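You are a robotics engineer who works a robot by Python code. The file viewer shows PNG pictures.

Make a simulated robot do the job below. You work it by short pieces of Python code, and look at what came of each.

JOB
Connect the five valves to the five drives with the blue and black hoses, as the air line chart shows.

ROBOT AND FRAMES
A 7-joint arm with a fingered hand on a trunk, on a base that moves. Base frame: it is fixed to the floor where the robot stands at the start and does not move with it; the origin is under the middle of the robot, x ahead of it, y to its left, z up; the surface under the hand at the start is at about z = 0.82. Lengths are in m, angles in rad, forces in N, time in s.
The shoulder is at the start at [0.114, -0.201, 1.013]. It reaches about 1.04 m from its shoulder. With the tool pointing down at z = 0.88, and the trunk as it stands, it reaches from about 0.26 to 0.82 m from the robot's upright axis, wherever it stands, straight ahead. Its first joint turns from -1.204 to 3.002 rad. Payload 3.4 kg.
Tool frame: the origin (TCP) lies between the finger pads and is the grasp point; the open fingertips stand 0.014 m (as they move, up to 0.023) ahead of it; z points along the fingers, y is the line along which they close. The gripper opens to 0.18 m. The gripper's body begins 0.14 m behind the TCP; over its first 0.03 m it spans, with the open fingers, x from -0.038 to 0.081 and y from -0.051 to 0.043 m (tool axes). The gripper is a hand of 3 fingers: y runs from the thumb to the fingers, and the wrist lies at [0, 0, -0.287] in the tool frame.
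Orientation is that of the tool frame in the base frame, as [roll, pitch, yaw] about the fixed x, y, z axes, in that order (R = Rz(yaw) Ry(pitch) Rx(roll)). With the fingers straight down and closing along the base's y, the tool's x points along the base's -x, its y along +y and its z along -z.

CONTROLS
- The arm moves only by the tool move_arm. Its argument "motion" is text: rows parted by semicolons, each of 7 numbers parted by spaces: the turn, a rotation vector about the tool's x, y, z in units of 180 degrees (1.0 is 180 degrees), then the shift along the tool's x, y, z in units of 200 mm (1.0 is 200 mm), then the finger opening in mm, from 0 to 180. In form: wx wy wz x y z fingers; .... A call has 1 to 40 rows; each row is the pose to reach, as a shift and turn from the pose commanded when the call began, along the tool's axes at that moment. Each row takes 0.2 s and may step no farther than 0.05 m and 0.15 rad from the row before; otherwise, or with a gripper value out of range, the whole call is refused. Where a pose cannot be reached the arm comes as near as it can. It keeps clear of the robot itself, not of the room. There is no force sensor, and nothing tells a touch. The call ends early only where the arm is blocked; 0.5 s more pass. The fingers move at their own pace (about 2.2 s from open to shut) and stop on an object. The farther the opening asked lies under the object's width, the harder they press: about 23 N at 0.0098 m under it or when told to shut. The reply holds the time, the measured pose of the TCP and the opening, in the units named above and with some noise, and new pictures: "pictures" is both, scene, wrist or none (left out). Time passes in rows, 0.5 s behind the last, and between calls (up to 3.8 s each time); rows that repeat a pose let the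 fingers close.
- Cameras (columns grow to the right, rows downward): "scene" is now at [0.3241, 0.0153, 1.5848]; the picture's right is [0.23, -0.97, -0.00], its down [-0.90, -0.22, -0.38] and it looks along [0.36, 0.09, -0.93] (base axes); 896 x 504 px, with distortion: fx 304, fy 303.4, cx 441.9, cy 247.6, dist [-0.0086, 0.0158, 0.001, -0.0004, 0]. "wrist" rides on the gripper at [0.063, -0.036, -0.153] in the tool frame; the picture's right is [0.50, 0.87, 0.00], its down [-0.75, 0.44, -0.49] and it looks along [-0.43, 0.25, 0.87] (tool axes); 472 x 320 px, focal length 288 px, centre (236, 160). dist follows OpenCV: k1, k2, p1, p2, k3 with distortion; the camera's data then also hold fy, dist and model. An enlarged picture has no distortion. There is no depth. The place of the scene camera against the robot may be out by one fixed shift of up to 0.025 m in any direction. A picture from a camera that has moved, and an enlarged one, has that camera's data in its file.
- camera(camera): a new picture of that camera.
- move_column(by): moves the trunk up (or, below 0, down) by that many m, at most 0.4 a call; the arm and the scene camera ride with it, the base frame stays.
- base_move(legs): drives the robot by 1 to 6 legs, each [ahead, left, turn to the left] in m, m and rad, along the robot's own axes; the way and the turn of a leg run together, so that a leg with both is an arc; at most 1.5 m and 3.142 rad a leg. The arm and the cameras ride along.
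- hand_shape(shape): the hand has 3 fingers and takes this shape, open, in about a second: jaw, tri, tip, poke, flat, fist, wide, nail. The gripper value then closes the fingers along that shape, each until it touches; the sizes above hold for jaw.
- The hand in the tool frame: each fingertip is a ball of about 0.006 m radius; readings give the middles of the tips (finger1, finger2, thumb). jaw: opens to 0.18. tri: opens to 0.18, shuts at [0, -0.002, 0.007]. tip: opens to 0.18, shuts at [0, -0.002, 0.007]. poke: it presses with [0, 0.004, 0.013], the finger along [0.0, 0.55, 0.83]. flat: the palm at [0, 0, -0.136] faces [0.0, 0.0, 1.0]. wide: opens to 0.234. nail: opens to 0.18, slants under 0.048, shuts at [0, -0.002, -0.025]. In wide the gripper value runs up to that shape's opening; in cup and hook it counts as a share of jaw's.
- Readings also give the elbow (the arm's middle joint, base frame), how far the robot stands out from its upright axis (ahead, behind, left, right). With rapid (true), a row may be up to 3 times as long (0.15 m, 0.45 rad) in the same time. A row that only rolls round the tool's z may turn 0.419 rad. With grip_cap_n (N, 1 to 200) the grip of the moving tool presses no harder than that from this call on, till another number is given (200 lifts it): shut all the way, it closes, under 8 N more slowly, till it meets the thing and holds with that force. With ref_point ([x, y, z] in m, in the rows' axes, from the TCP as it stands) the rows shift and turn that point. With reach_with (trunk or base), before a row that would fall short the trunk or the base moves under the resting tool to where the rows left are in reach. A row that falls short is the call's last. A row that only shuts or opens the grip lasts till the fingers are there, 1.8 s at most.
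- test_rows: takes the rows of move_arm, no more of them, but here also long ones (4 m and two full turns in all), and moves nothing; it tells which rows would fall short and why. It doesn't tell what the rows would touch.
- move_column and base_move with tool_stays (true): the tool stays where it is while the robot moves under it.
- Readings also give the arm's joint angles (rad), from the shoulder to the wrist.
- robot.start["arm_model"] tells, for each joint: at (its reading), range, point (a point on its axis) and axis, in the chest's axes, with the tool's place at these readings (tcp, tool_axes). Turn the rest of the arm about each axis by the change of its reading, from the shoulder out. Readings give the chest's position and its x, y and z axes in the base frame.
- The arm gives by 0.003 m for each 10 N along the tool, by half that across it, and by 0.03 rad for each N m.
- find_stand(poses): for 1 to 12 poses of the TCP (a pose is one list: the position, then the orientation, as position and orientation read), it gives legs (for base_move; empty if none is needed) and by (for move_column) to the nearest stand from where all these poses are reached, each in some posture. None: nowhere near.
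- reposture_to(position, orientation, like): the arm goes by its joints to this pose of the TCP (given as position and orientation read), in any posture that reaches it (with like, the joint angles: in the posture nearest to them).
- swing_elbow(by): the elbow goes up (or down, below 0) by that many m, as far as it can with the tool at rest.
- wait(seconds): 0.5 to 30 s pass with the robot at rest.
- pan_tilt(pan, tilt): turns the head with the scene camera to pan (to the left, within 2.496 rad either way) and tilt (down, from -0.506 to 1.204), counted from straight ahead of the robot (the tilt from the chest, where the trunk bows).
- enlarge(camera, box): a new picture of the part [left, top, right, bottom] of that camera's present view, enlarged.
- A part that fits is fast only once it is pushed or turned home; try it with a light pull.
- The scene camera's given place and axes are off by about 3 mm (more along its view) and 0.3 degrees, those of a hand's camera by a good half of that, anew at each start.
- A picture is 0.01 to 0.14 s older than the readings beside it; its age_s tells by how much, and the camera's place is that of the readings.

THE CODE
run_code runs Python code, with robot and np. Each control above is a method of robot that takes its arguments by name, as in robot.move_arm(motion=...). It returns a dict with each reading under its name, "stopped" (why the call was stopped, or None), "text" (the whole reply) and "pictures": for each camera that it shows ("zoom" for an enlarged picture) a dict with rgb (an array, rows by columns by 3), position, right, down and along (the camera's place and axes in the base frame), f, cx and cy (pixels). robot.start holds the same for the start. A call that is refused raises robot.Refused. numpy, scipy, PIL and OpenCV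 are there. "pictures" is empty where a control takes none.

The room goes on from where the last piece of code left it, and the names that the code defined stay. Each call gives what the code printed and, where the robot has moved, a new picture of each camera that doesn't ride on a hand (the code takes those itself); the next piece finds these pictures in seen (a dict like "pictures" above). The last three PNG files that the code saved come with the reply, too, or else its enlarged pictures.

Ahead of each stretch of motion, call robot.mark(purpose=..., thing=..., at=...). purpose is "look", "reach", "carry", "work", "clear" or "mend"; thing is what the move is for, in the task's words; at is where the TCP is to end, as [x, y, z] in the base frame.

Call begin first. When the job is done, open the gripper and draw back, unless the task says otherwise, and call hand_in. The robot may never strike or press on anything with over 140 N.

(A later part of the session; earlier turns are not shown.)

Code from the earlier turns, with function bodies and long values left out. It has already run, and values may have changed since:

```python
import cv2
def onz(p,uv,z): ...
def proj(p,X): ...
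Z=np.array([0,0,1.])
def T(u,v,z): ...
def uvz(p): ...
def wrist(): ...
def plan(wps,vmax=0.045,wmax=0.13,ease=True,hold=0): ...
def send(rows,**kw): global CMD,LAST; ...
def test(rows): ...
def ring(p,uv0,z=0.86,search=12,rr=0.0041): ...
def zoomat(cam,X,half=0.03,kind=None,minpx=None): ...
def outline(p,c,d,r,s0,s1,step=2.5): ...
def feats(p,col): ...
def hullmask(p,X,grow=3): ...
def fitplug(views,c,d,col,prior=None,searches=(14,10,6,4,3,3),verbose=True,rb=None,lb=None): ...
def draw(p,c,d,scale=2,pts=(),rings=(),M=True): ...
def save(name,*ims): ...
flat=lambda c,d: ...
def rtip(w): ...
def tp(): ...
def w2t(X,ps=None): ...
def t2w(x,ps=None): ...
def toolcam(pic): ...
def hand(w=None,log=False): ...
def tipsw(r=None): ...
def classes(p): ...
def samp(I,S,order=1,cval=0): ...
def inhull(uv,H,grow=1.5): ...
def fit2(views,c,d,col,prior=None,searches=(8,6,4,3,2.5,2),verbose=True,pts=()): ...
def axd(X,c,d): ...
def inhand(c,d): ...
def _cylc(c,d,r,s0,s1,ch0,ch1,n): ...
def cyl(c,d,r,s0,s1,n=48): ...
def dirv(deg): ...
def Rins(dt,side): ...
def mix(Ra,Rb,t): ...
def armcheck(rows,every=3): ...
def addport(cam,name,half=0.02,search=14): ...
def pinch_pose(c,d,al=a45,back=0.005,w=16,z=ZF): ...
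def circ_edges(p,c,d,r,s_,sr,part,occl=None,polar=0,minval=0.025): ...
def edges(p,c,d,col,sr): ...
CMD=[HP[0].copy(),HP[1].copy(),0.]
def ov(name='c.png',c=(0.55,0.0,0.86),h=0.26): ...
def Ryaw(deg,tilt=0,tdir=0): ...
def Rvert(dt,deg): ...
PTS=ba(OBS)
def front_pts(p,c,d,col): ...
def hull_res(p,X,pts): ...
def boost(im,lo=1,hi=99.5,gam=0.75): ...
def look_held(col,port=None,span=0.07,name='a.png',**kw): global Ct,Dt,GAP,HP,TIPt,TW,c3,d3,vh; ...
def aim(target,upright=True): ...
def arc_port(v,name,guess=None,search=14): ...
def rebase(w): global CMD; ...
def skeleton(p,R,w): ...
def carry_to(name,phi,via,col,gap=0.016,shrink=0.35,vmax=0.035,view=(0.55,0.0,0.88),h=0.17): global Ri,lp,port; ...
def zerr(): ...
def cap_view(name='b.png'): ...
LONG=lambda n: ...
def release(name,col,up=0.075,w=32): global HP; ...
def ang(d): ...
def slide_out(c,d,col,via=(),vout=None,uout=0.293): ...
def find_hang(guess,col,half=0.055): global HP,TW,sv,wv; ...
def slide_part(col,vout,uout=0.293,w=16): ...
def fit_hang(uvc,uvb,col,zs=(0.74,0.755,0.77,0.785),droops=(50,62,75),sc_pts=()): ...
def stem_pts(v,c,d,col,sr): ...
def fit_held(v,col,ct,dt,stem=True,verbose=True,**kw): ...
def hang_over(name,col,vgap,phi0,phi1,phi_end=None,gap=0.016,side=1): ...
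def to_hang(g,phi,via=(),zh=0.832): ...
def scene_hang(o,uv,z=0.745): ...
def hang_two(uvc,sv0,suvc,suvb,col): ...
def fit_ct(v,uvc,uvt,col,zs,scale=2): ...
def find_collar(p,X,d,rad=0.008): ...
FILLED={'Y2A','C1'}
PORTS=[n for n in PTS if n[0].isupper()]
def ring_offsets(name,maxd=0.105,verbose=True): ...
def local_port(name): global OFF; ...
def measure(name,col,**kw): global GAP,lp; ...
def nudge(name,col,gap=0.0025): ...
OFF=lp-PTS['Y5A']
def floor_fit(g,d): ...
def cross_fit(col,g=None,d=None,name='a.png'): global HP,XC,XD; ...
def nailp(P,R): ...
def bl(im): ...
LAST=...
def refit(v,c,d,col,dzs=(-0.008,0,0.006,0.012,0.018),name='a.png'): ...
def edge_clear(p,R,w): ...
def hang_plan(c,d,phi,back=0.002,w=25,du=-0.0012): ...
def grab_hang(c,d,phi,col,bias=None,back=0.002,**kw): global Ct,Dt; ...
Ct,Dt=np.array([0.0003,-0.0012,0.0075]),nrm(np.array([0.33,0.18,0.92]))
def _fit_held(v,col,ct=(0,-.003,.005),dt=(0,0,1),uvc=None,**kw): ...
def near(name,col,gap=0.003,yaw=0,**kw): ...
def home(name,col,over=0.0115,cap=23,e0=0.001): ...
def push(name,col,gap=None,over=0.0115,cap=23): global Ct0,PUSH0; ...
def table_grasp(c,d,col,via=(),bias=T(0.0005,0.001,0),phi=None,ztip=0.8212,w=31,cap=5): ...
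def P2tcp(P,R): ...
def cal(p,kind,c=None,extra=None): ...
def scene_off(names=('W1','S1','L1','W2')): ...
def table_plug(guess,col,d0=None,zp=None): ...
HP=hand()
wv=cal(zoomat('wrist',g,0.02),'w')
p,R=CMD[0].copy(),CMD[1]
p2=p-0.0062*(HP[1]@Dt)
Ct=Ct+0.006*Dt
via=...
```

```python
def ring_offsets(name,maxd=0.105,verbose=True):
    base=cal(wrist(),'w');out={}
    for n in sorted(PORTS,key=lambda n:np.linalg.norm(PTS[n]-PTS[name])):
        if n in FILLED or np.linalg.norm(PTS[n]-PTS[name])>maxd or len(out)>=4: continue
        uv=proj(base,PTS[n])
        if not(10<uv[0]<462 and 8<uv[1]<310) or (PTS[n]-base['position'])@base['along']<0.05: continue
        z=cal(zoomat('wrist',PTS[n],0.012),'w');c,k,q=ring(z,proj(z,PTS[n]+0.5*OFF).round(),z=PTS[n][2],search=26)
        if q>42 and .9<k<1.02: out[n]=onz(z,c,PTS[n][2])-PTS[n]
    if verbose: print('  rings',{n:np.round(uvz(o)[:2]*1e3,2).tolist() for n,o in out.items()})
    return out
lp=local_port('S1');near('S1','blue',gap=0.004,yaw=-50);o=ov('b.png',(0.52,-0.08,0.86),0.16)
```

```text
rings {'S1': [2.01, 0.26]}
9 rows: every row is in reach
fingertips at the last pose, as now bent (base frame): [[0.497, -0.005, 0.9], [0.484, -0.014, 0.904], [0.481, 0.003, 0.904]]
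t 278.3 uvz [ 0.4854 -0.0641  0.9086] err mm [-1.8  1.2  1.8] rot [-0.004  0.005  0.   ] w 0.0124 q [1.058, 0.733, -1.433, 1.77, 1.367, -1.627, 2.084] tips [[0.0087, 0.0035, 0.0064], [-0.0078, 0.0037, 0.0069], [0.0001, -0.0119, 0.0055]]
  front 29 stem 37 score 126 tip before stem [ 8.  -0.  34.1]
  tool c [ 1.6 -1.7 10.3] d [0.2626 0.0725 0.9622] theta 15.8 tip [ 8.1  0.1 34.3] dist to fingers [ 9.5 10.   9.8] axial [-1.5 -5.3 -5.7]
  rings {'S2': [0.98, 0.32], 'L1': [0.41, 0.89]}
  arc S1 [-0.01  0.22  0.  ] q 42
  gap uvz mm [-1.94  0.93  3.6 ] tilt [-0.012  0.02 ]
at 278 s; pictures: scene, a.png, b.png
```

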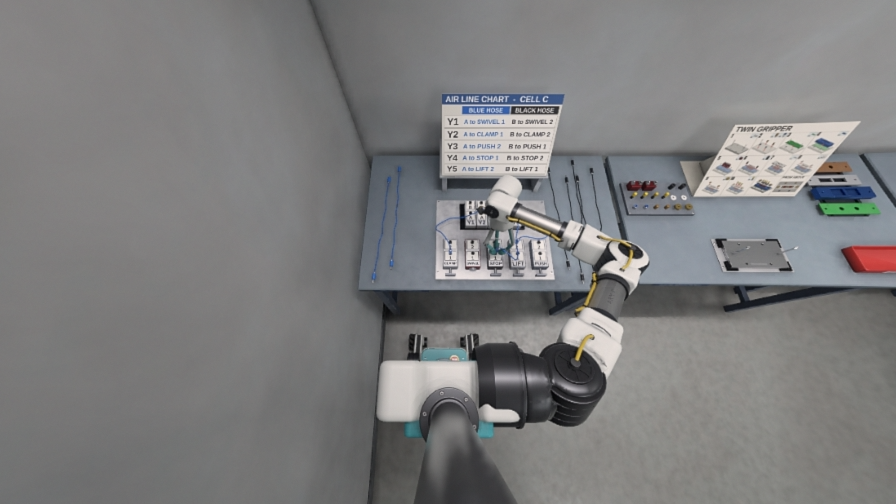

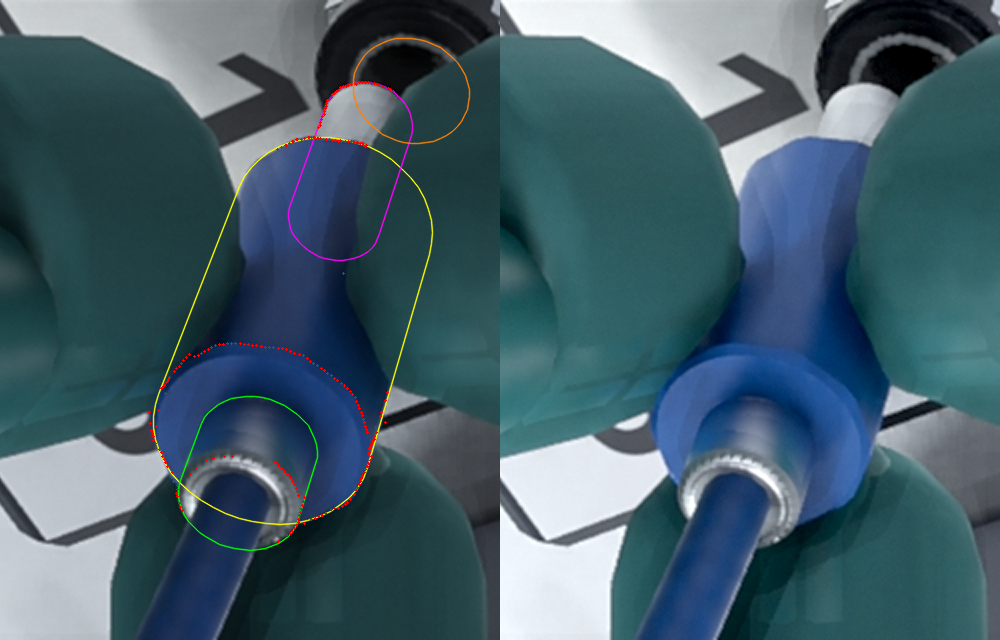

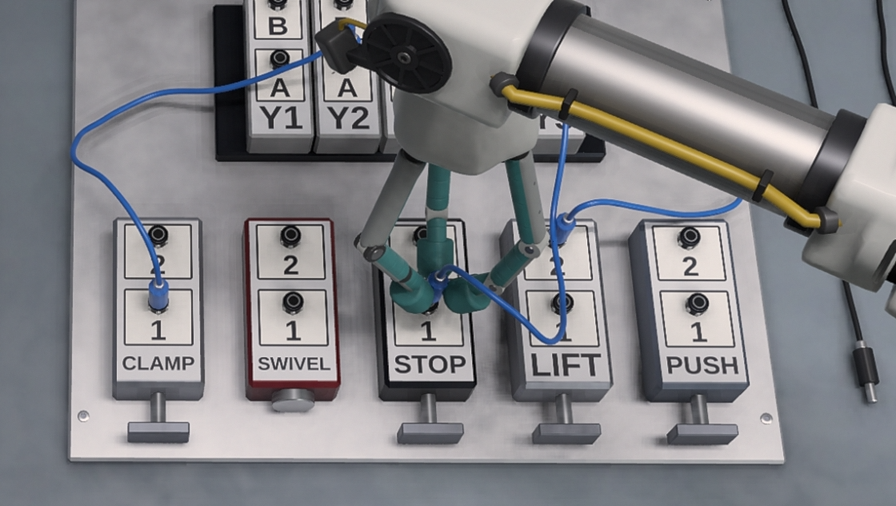

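```python
nudge('S1','blue')
```

```text
t 278.8 uvz [ 0.4861 -0.0665  0.9076] err mm [-2.9 -0.4  0.8] rot [-0.004  0.005 -0.001] w 0.0124 q [1.059, 0.731, -1.433, 1.763, 1.367, -1.627, 2.079] tips [[0.0087, 0.0035, 0.0064], [-0.008, 0.0028, 0.0066], [0.0001, -0.0119, 0.0055]]
  front 32 stem 37 score 135 tip before stem [ 8.   0.1 34.2]
  tool c [ 1.6 -1.7 10.2] d [0.2614 0.0729 0.9625] theta 15.7 tip [ 8.2  0.1 34.2] dist to fingers [9.5 9.7 9.8] axial [-1.4 -5.6 -5.6]
  rings {'S2': [1.23, -2.23], 'L1': [1.08, -1.93]}
  arc S1 [-0.25  0.06  0.  ] q 36
  gap uvz mm [ 0.23 -0.01  2.83] tilt [-0.011  0.018]
at 279 s; pictures: scene, a.png
```

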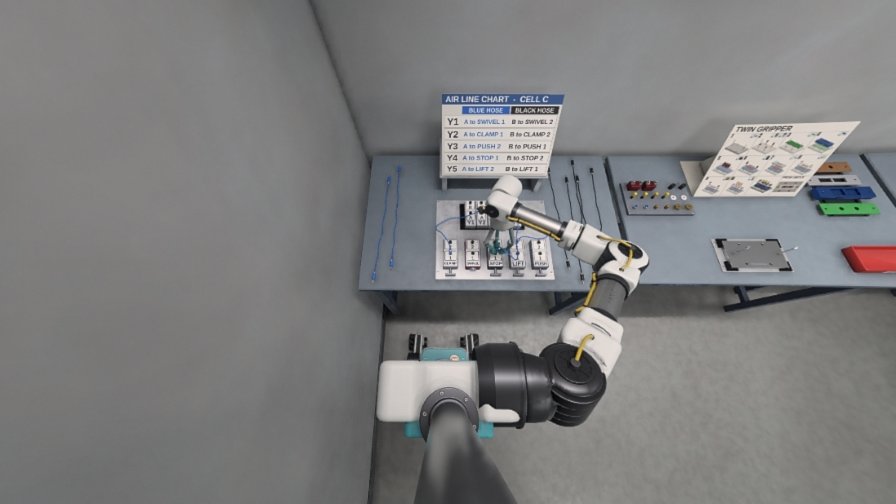

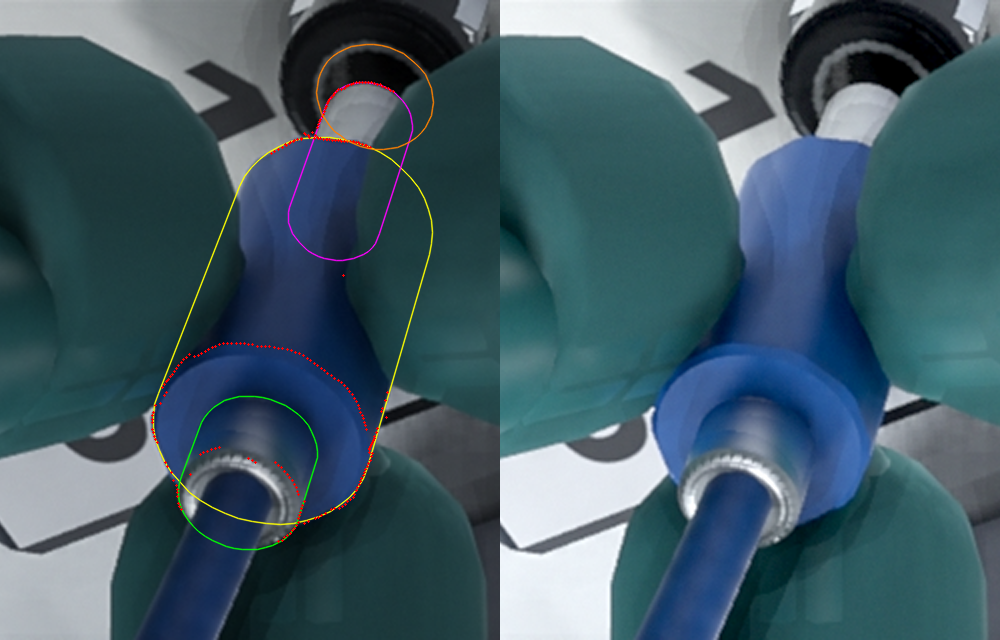

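```python
ok=push('S1','blue',over=0.012)
```

```text
t 280.0 uvz [ 0.4869 -0.0658  0.8995] err mm [-2.   0.4  3.5] rot [-0.005  0.002  0.001] w 0.0124 q [1.049, 0.723, -1.436, 1.744, 1.354, -1.614, 2.068] tips [[0.0082, 0.0041, 0.0053], [-0.0087, 0.0029, 0.0068], [0.0001, -0.0119, 0.0055]]
  blocked by mm 3.3
t 281.4 uvz [ 0.4878 -0.0653  0.8892] err mm [-1.2  1.  10.2] rot [-0.003  0.001  0.002] w 0.0138 q [1.051, 0.716, -1.463, 1.719, 1.351, -1.587, 2.056] tips [[0.0066, 0.0043, 0.0051], [-0.0083, 0.0026, 0.006], [0.0002, -0.0101, 0.0055]]
  front 28 stem 40 score 103 tip before stem [ 6.6 -0.7 32.1]
  tool c [ 0.2 -2.4  8.4] d [0.2604 0.0445 0.9645] theta 15.3 tip [ 6.7 -1.3 32.6] dist to fingers [9.8 9.2 7.6] axial [-1.3 -4.3 -3.2]
  tip-port uvz mm [  0.2   2.3 -14. ] tilt [-0.024  0.043] hand-cmd [-0.4  0.4  9.7]
  push mm 9.2 hand travel past entry 15.8 shift in hand [-1.4 -0.7 -1.7]
at 281 s; pictures: scene, a.png, b.png
```

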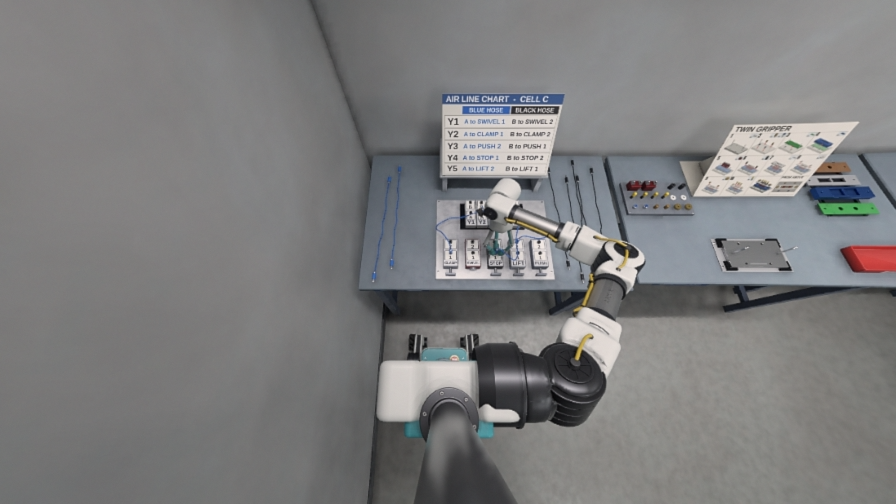

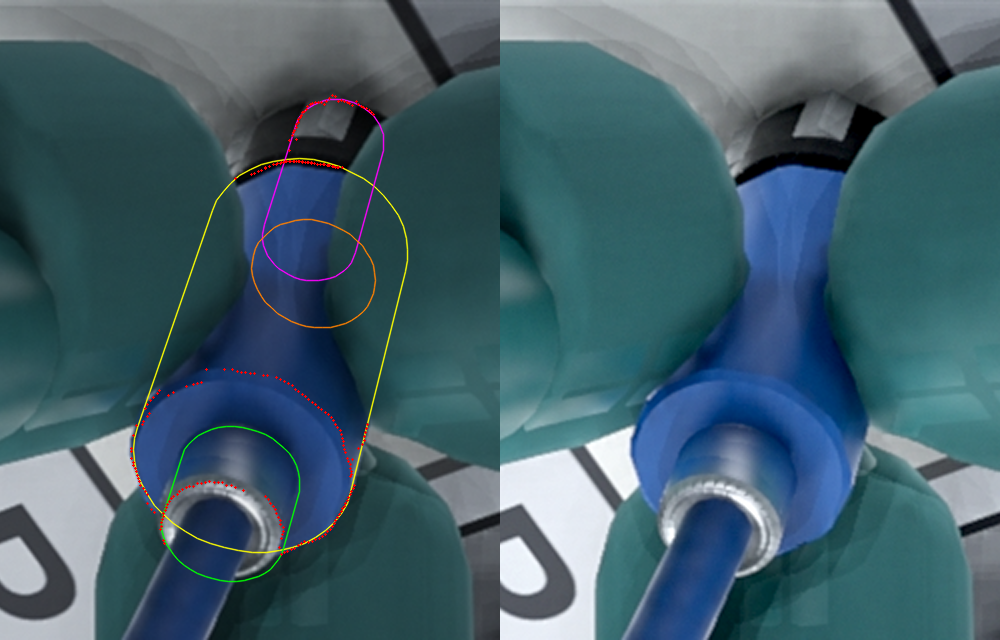

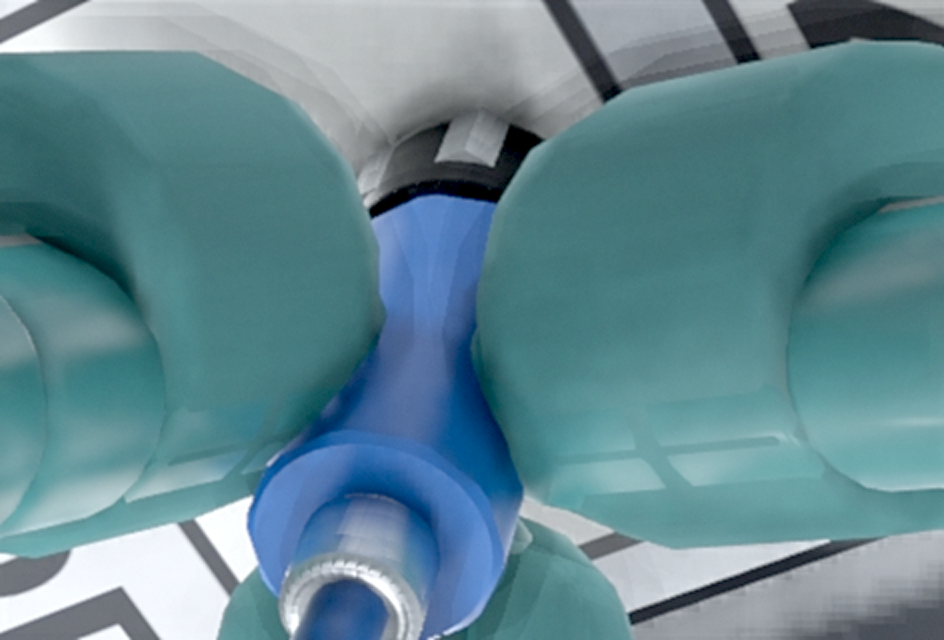

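```python
release('S1','blue',up=0.10);FILLED.add('S1')
o=ov('b.png',(0.55,0.1,0.84),0.25)
c1,d1=table_plug(PTS['bn4'],'blue');print(uvz(c1),ang(-d1))
```

```text
t 283.3 uvz [ 0.4871 -0.0668  0.9805] err mm [-1.7 -0.6  1.5] rot [-0.004  0.004 -0.001] w 0.032 q [1.159, 0.775, -1.391, 1.864, 1.473, -1.723, 2.135] tips [[0.0191, 0.0111, 0.0072], [-0.0188, 0.0105, 0.0074], [-0.0006, -0.0216, 0.0073]]
fit n [86] rms 0.61 c [0.4511 0.3484 0.8264] d [-1.      0.0059  0.    ]
[0.4511 0.3484 0.8264] -0.3402311037497241
at 283 s; pictures: scene, a.png, b.png, c.png
```

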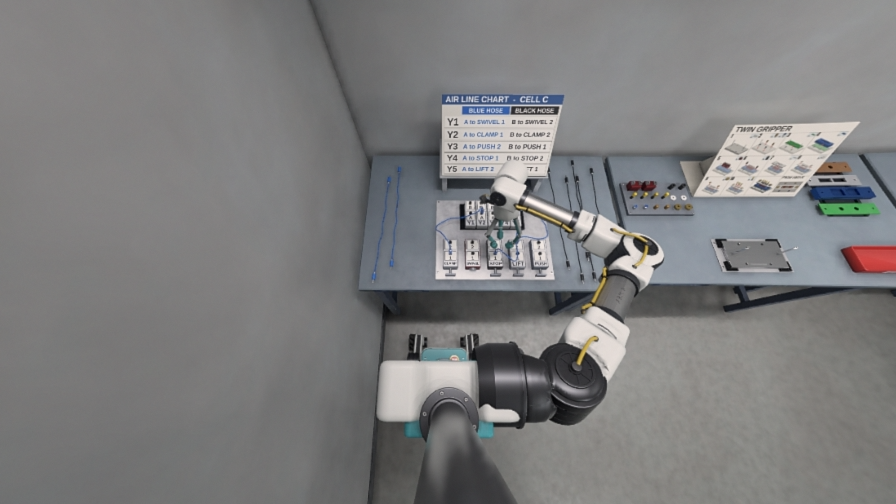

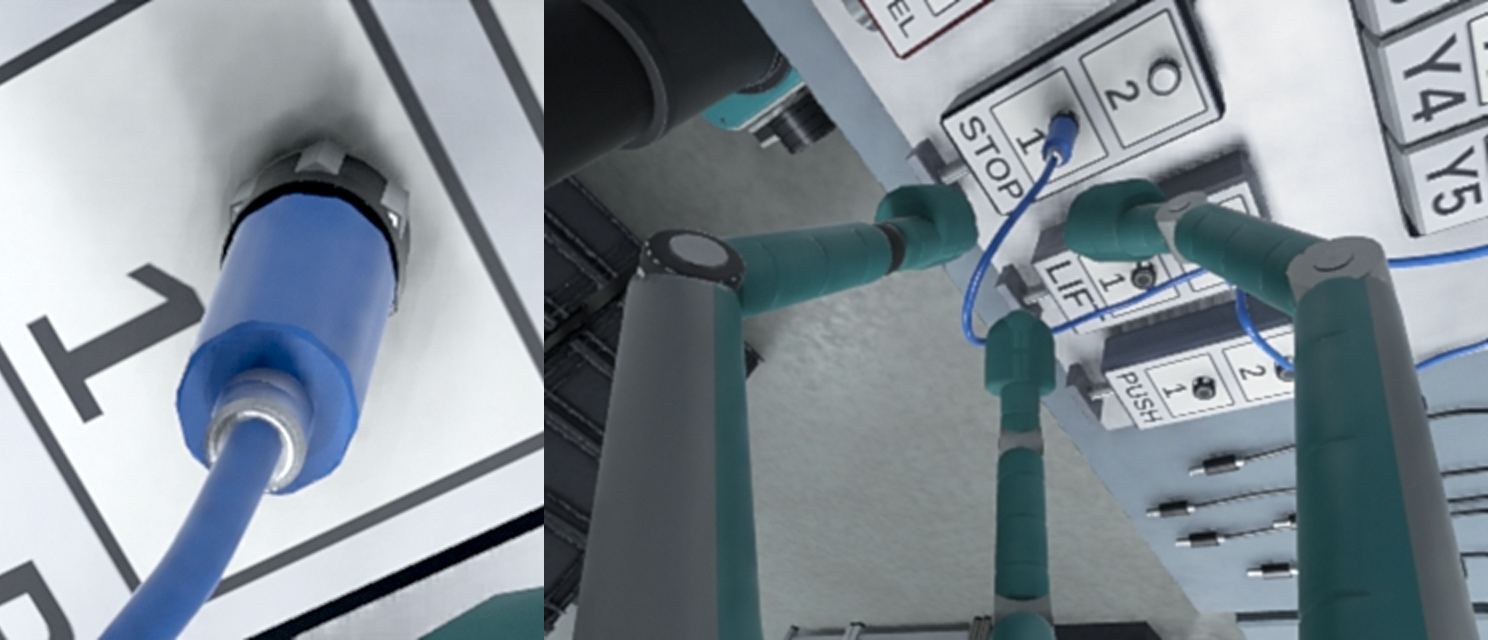

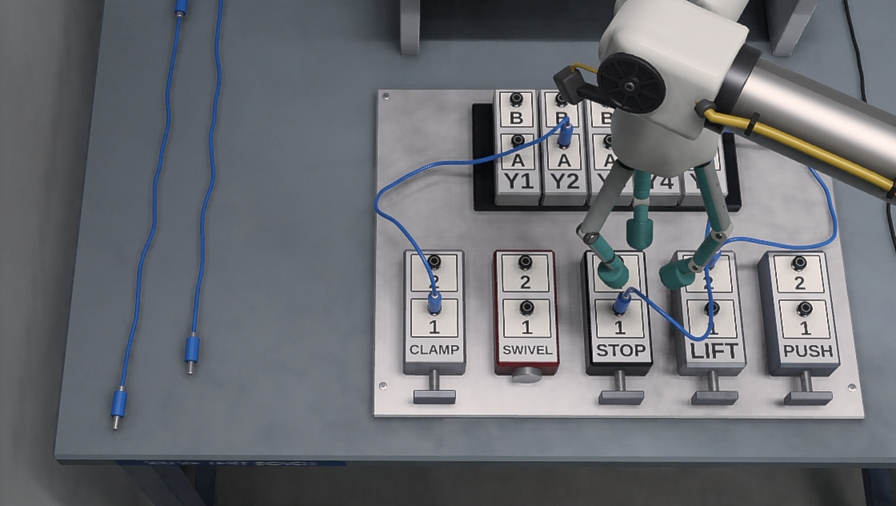

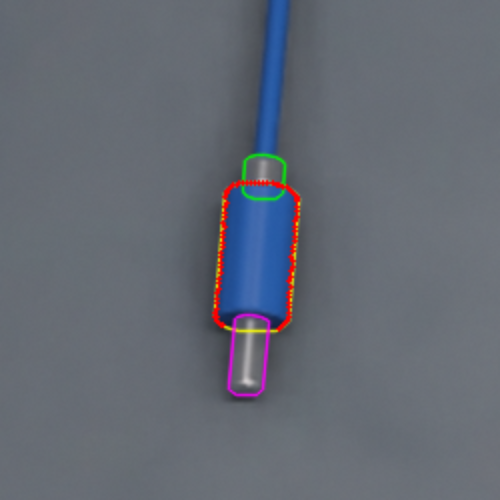

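```python
for tau in (-20,-25,-30):
    R=Ryaw(90,tau);a=np.radians(-tau);P=T(0.3135-0.018*np.cos(a),0.3,0.778-0.018*np.sin(a));p=P2tcp(P,R)
    print(tau,np.round(uvz(P),4),[round(edge_clear(p,R,w)*1e3,1) for w in (14,30,38)])
for P,tau,phi in [((0.312,0.818),-8,90),((0.303,0.795),-17,90),((0.299,0.775),-18,105),((0.303,0.778),-6,120)]:
    R=Ryaw(phi,tau);p=P2tcp(T(P[0],0.3,P[1]),R);print(P,tau,phi,[round(edge_clear(p,R,w)*1e3,1) for w in (14,30,38)])
r=table_grasp(c1,d1,'blue',via=[(T(0.475,0.06,0.995),Ryaw(-10,9),31),(T(0.455,0.26,0.95),Ryaw(65,2),31)],bias=T(0.0005,0.001,0))
```

```text
-20 [0.2966 0.3    0.7718] [np.float64(18.5), np.float64(12.0), np.float64(8.7)]
-25 [0.2972 0.3    0.7704] [np.float64(21.1), np.float64(14.9), np.float64(11.7)]
-30 [0.2979 0.3    0.769 ] [np.float64(23.8), np.float64(17.8), np.float64(14.8)]
(0.312, 0.818) -8 90 [np.float64(10.7), np.float64(5.3), np.float64(2.4)]
(0.303, 0.795) -17 90 [np.float64(12.9), np.float64(7.5), np.float64(4.8)]
(0.299, 0.775) -18 105 [np.float64(21.4), np.float64(16.0), np.float64(13.3)]
(0.303, 0.778) -6 120 [np.float64(18.2), np.float64(14.7), np.float64(13.0)]
26 rows: every row is in reach
fingertips at the last pose, as now bent (base frame): [[0.383, 0.411, 0.821], [0.421, 0.415, 0.821], [0.406, 0.381, 0.821]]
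t 289.2 uvz [0.4498 0.3509 0.8344] err mm [-0.8 -0.1  6.2] rot [-0.006 -0.002 -0.   ] w 0.0162 q [1.091, -0.124, -1.813, 1.356, 1.124, -1.325, 0.04] tips [[0.0127, 0.0077, 0.0074], [-0.0127, 0.0084, 0.0073], [0.0008, -0.0149, 0.0077]]
   tips uvz [[437.8, 359.2, 827.4], [463.2, 359.7, 827.5], [449.6, 336.5, 827.2]]
   plug [451.1 348.4 826.4]
at 289 s; pictures: scene, a.png
```

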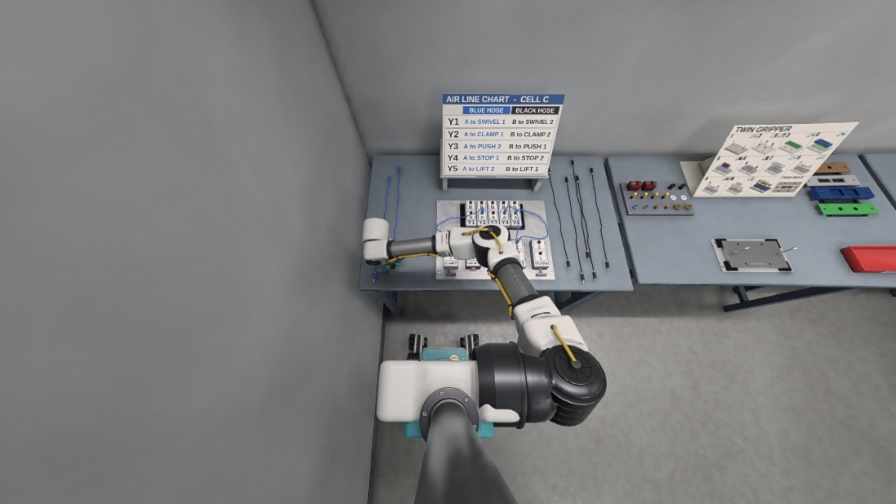

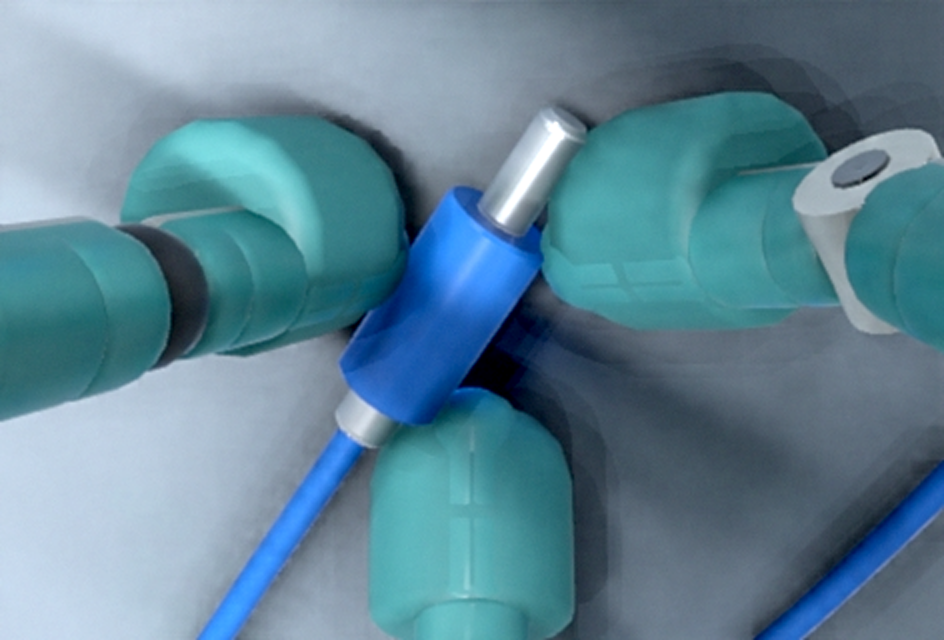

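```python
p,R=CMD[0].copy(),CMD[1]
send([(p+0.0035*Z,R,0),(p+0.0045*Z,R,0),(p+0.0045*Z,R,0)]);tp()
h=zoomat('wrist',tipsw().mean(0),0.035);save('a.png',cv2.resize(boost(h['rgb']),None,fx=2,fy=2,interpolation=cv2.INTER_CUBIC))
```

```text
t 290.1 uvz [0.4494 0.3519 0.8336] err mm [-1.4  0.9  0.9] rot [-0.007  0.    -0.   ] w 0.0177 q [1.091, -0.122, -1.813, 1.36, 1.124, -1.325, 0.04] tips [[0.0117, 0.0065, 0.006], [-0.0085, 0.0074, 0.0059], [0.0, -0.0146, 0.0071]]
   tips uvz [[438.2, 357.1, 827.2], [458.4, 357.8, 827.3], [449.7, 335.9, 826.3]]
at 290 s; pictures: scene, a.png
```

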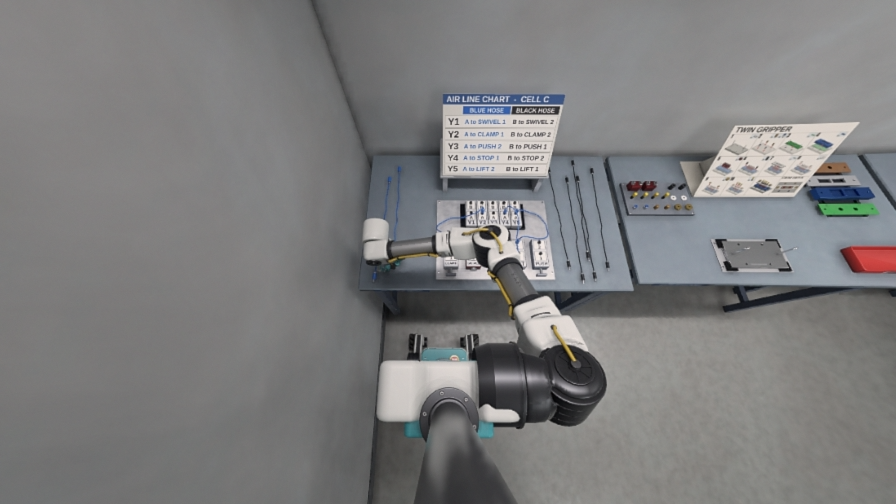

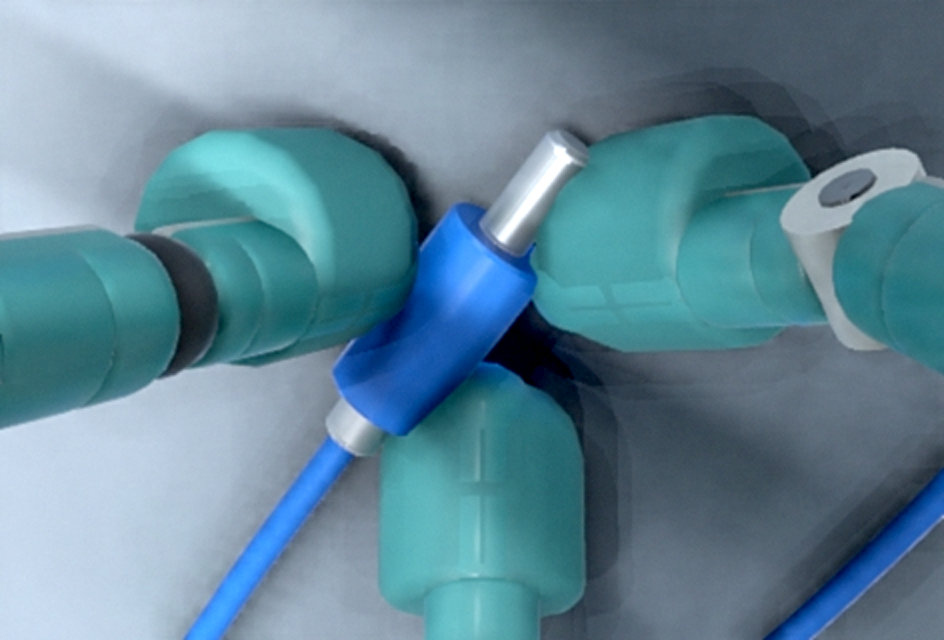

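```python
def held_cross(): 
    t=np.array(LAST['fingertips']);g=0.5*(t[0,1]+t[1,1])-t[2,1];print('   pinch gap',round(g*1e3,1));return g>0.0172
def gentle_out(col,vout,vin=None):
    p,R=CMD[0].copy(),CMD[1];vin=vout if vin is None else vin
    R1=Ryaw(90,0);R3=Ryaw(90,-27);P3=T(0.2975,vout,0.770)
    robot.mark(purpose='carry',thing=col+' hose end over the bench edge',at=[float(x) for x in P2tcp(P3,R3)])
    pa=p*0.9+0.1*P2tcp(T(0.352,vin,0.829),R1);pa[2]=0.8355
    rows=plan([(pa,R,0),(P2tcp(T(0.352,vin,0.8285),R1),R1,0)],vmax=0.025)
    if 'every row' not in test(rows): return
    send(rows)
    if not held_cross(): return
    rows=plan([(P2tcp(T(0.316,vout,0.820),Ryaw(90,-8)),Ryaw(90,-8),0),(P2tcp(T(0.302,vout,0.795),Ryaw(90,-18)),Ryaw(90,-18),0),(P2tcp(P3,R3),R3,0)],vmax=0.016)
    print([round(edge_clear(x[0],x[1],14)*1e3) for x in rows])
    if 'every row' not in test(rows): return
    send(rows);held_cross();h=zoomat('wrist',tipsw().mean(0),0.045);save('a.png',cv2.resize(boost(h['rgb']),None,fx=2,fy=2,interpolation=cv2.INTER_CUBIC));ov('b.png',(0.6,vout,0.82),0.3);return True
gentle_out('blue',0.33,0.332)
```

```text
6 rows: every row is in reach
fingertips at the last pose, as now bent (base frame): [[0.296, 0.381, 0.83], [0.315, 0.383, 0.83], [0.309, 0.361, 0.829]]
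t 291.8 uvz [0.3512 0.335  0.8346] err mm [-0.7 -0.6 -0.9] rot [-0.002 -0.002 -0.   ] w 0.017 q [1.045, -0.04, -1.878, 1.681, 1.005, -1.389, 0.293] tips [[0.0113, 0.0079, 0.0073], [-0.0116, 0.0058, 0.0061], [0.0, -0.0146, 0.0071]]
   pinch gap 21.4
[2, 0, 7, 12, 14, 17, 21, 22]
8 rows: every row is in reach
fingertips at the last pose, as now bent (base frame): [[0.242, 0.372, 0.765], [0.262, 0.374, 0.775], [0.255, 0.353, 0.77]]
t 294.3 uvz [0.2907 0.3332 0.7758] err mm [-3.6 -0.7 -0.4] rot [-0.006  0.005 -0.002] w 0.0173 q [0.838, -0.148, -2.224, 1.682, 0.386, -1.571, 0.707] tips [[0.0113, 0.0079, 0.0073], [-0.0117, 0.0061, 0.0059], [0.0, -0.0146, 0.0071]]
   pinch gap 21.6
at 294 s; pictures: scene, a.png, b.png
```

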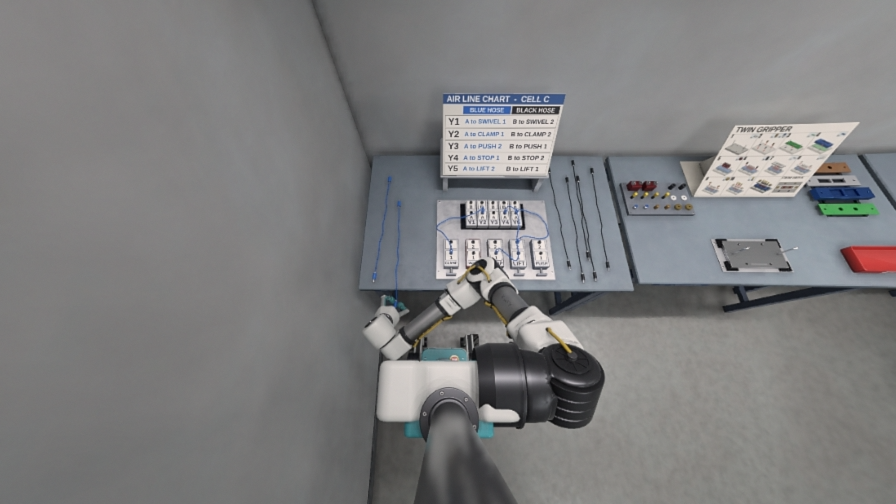

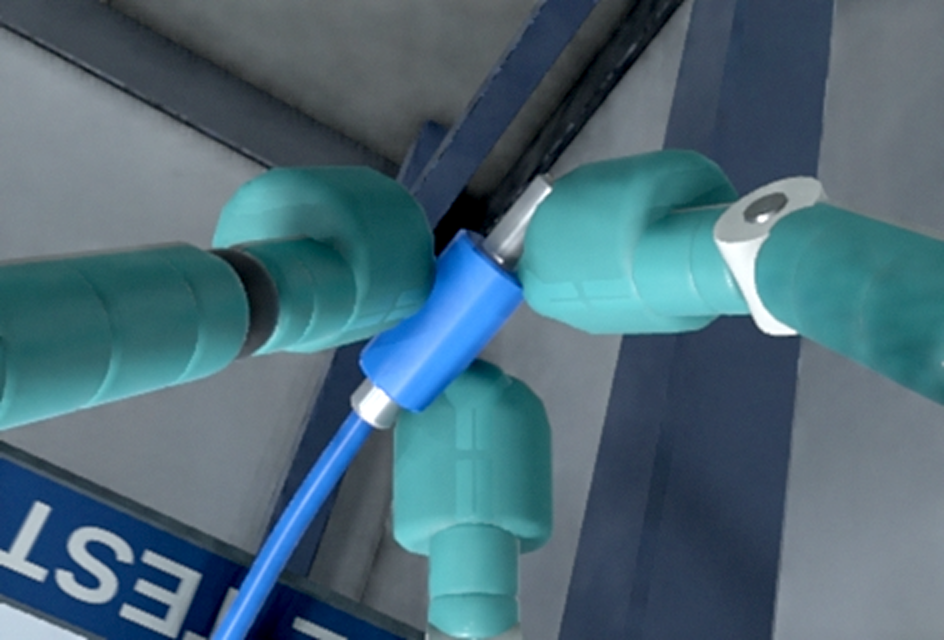

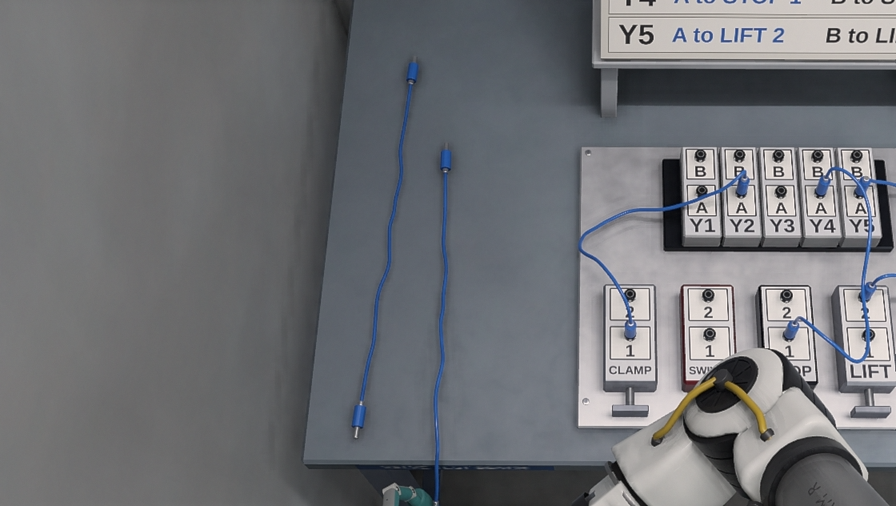

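```python
def let_hang(col,vout,phi=120):
    p,R=CMD[0].copy(),CMD[1];R4=Ryaw(phi,-2);p4=T(0.303,vout,0.788)
    robot.mark(purpose='reach',thing=col+' hose, end-on',at=[float(x) for x in T(0.308,vout,0.768)])
    rows=[(p,R,36),(p,R,38)];send(rows)
    rows=plan([(p4,R4,36)],vmax=0.02)
    if 'every row' in test(rows): send(rows)
    find_hang(T(0.308,vout,0.762),col,half=0.035);ov('b.png',(0.6,vout,0.82),0.3)
let_hang('blue',0.33)
```

```text
t 295.8 uvz [0.2929 0.3342 0.7773] err mm [-1.5  0.6  1.1] rot [-0.006  0.005 -0.002] w 0.04 q [0.84, -0.147, -2.224, 1.681, 0.386, -1.569, 0.705] tips [[0.0225, 0.0131, 0.0075], [-0.0217, 0.0115, 0.0066], [0.0, -0.0261, 0.0068]]
7 rows: every row is in reach
fingertips at the last pose, as now bent (base frame): [[0.234, 0.361, 0.78], [0.27, 0.387, 0.782], [0.275, 0.343, 0.782]]
t 297.8 uvz [0.2999 0.3303 0.7882] err mm [-3.1 -0.1  0.2] rot [-0.     0.004  0.001] w 0.0363 q [1.061, -0.087, -2.087, 1.709, 0.937, -1.258, -0.044] tips [[0.0211, 0.0134, 0.007], [-0.0205, 0.0133, 0.0067], [0.0005, -0.0249, 0.0058]]
at 298 s; pictures: scene, a.png, b.png
```

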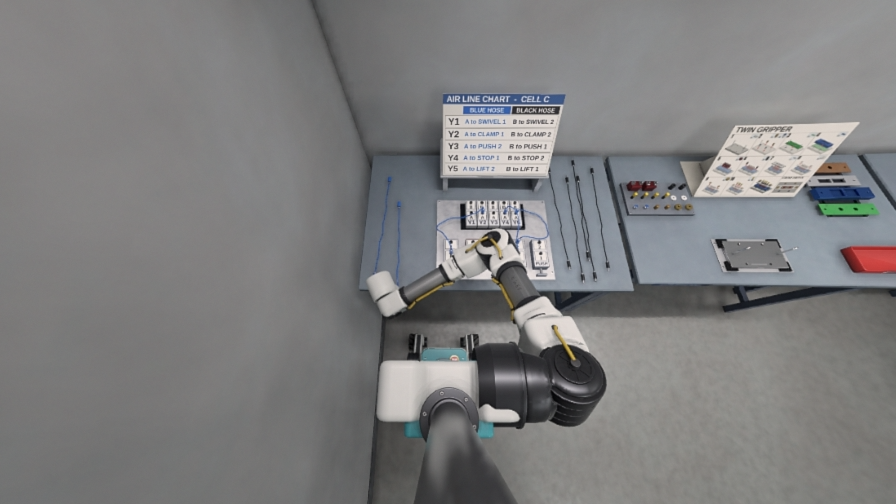

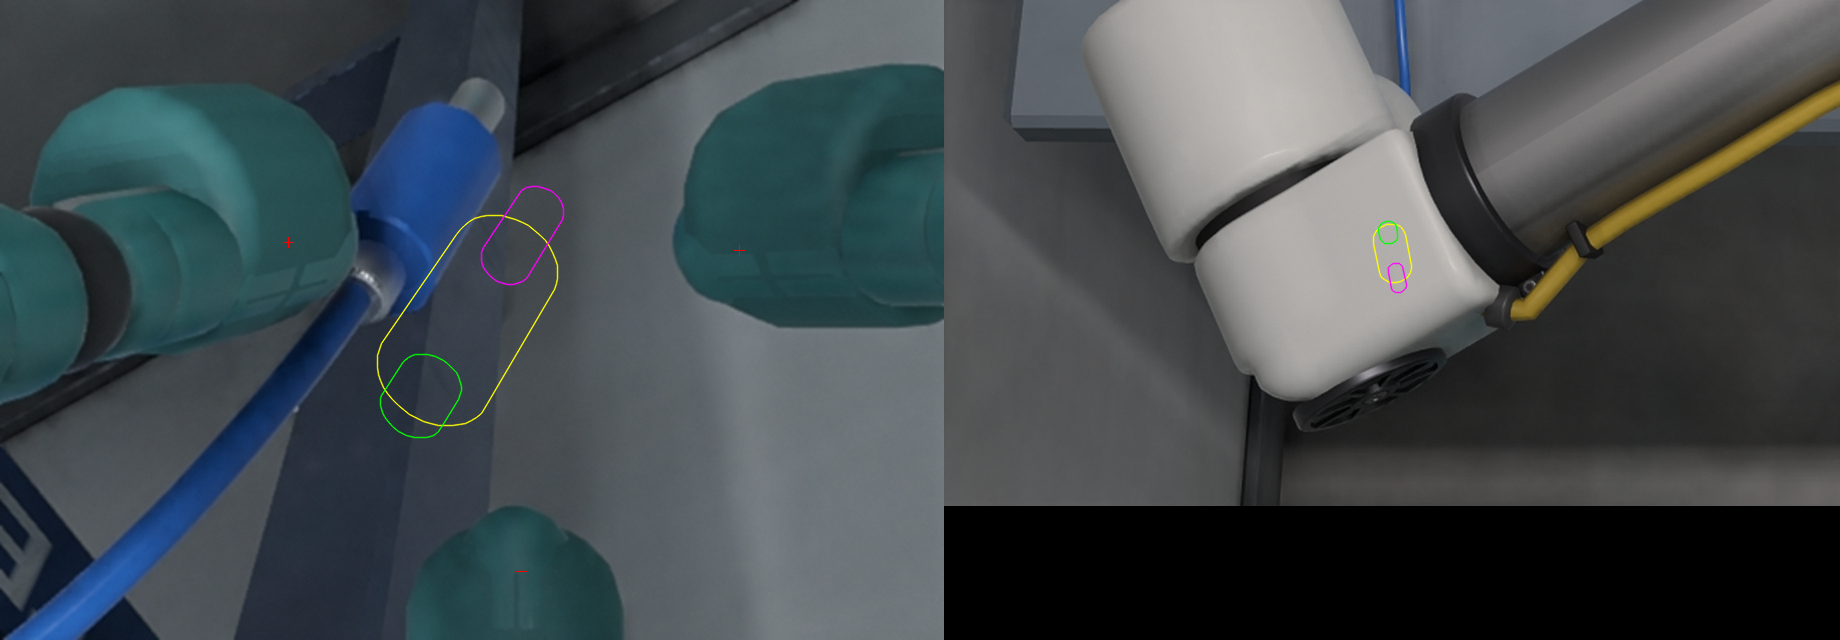

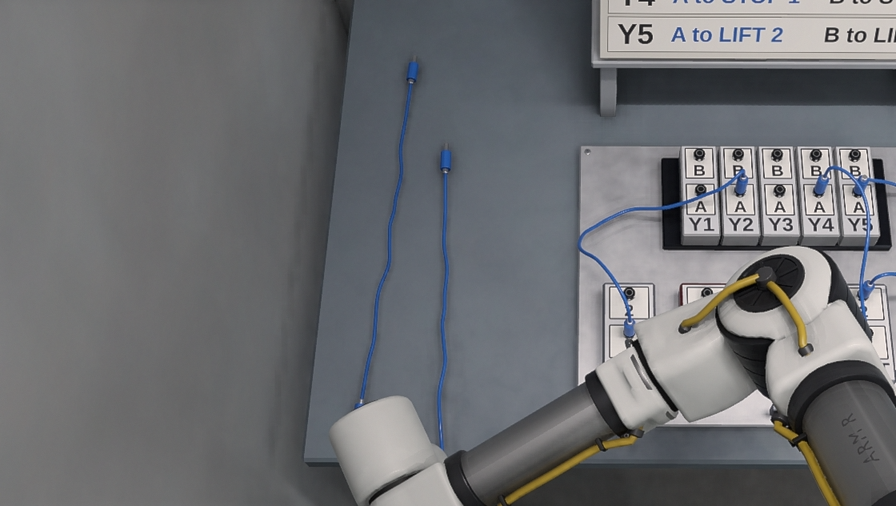

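```python
cc,dd=fit_ct(wv,(358,293),(481,100),'blue',(0.745,0.752,0.759,0.766))
w3=cal(zoomat('wrist',cc,0.02),'w');cc,dd=refit(w3,cc,dd,'blue',dzs=(-0.005,0,0.005,0.01));p,R=hang_plan(cc,dd,120)
```

```text
132 [0.3086 0.3183 0.7542] [-0.3366 -0.0406 -0.9408]
131 [0.3098 0.3195 0.7493] [-0.3488 -0.0482 -0.936 ]
129 [0.3087 0.3183 0.7541] [-0.3369 -0.0413 -0.9406]
206 [0.3084 0.318  0.7554] [-0.3351 -0.0381 -0.9414]
206 [0.3083 0.318  0.7555] [-0.3351 -0.0378 -0.9414]
204 [0.3083 0.318  0.7555] [-0.3348 -0.0375 -0.9415]
204 [0.3083 0.3179 0.7556] [-0.3348 -0.0372 -0.9416]
droop 70 tilt -2.0 theta 22
at 298 s; pictures: a.png
```

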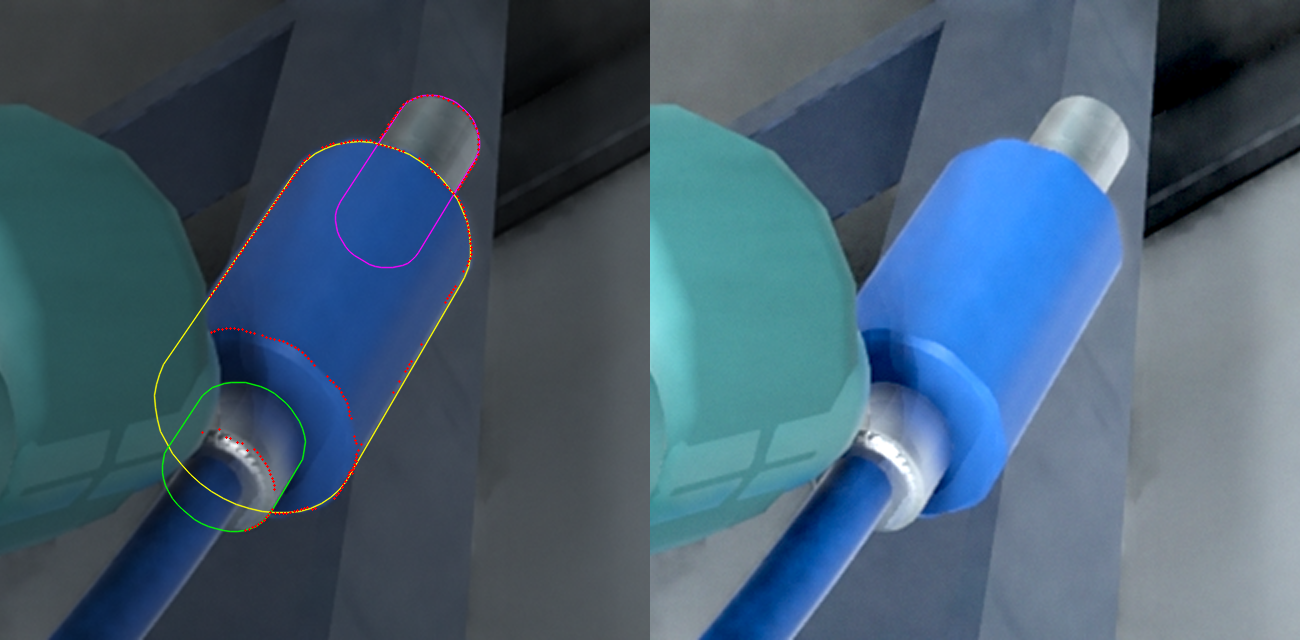

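```python
r=grab_hang(cc,dd,120,'blue',back=0.003)
```

```text
droop 70 tilt -2.0 theta 22
bias [-2.1 -0.1 -0.5]
clear [7, 3]
5 rows: every row is in reach
fingertips at the last pose, as now bent (base frame): [[0.243, 0.35, 0.758], [0.277, 0.376, 0.759], [0.283, 0.333, 0.759]]
t 300.1 uvz [0.3079 0.3188 0.7664] err mm [-1.8  0.4  0.8] rot [-0.001  0.002 -0.001] w 0.0103 q [1.04, -0.065, -2.11, 1.672, 0.915, -1.218, -0.068] tips [[0.0097, 0.0058, 0.0072], [-0.009, 0.0052, 0.0071], [0.0001, -0.0079, 0.0064]]
  front 15 stem 28 score 158 tip before stem [ 5.5  1.9 31.8]
  tool c [1.7 1.9 7.1] d [0.1576 0.0089 0.9875] theta 9.1 tip [ 5.6  2.1 31.8] dist to fingers [ 8.8 11.1  9.9] axial [ 1.4 -1.7 -1. ]
at 300 s; pictures: scene, a.png
```

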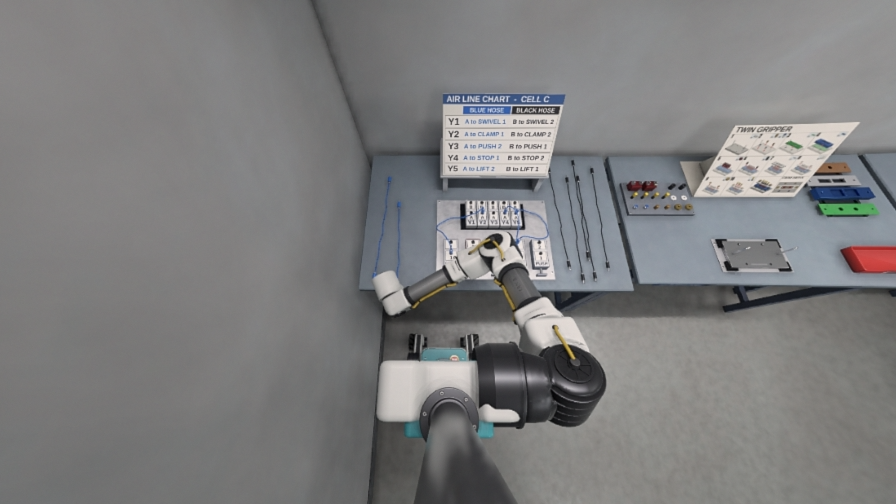

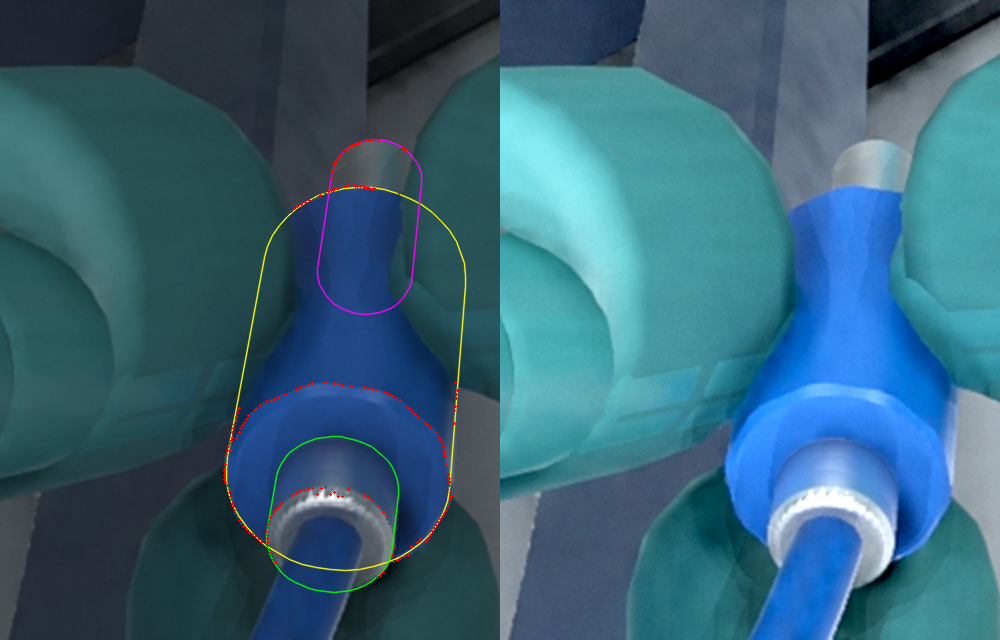

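```python
r=hang_over('Y3A','blue',-0.019,120,-60)
```

```text
41 rows: every row is in reach
fingertips at the last pose, as now bent (base frame): [[0.664, 0.017, 0.931], [0.648, 0.007, 0.933], [0.648, 0.022, 0.933]]
t 309.9 uvz [ 0.6563 -0.0638  0.9294] err mm [-4.1  0.4  2.3] rot [-0.004  0.002  0.001] w 0.0101 q [1.344, 0.508, -1.702, 1.288, 1.47, -1.381, 1.859] tips [[0.0103, 0.0053, 0.0059], [-0.0079, 0.0048, 0.0057], [0.0004, -0.009, 0.0068]]
  front 21 stem 24 score 142 tip before stem [ 5.1  2.7 31.1]
  tool c [1.9 1.7 6.6] d [0.1351 0.0552 0.9893] theta 8.4 tip [ 5.3  3.  31.4] dist to fingers [ 9.1 10.2 10.8] axial [ 0.6 -2.1 -0.6]
  tip-port uvz mm [ 1.6 -3.4 20.6] tilt [ 0.056 -0.025] hand-cmd [-3.6  0.5  3.6]
  rings {'Y3A': [0.08, -1.11], 'Y3B': [-0.13, -1.15], 'Y5B': [0.43, -1.25]}
at 310 s; pictures: scene, a.png, b.png
```

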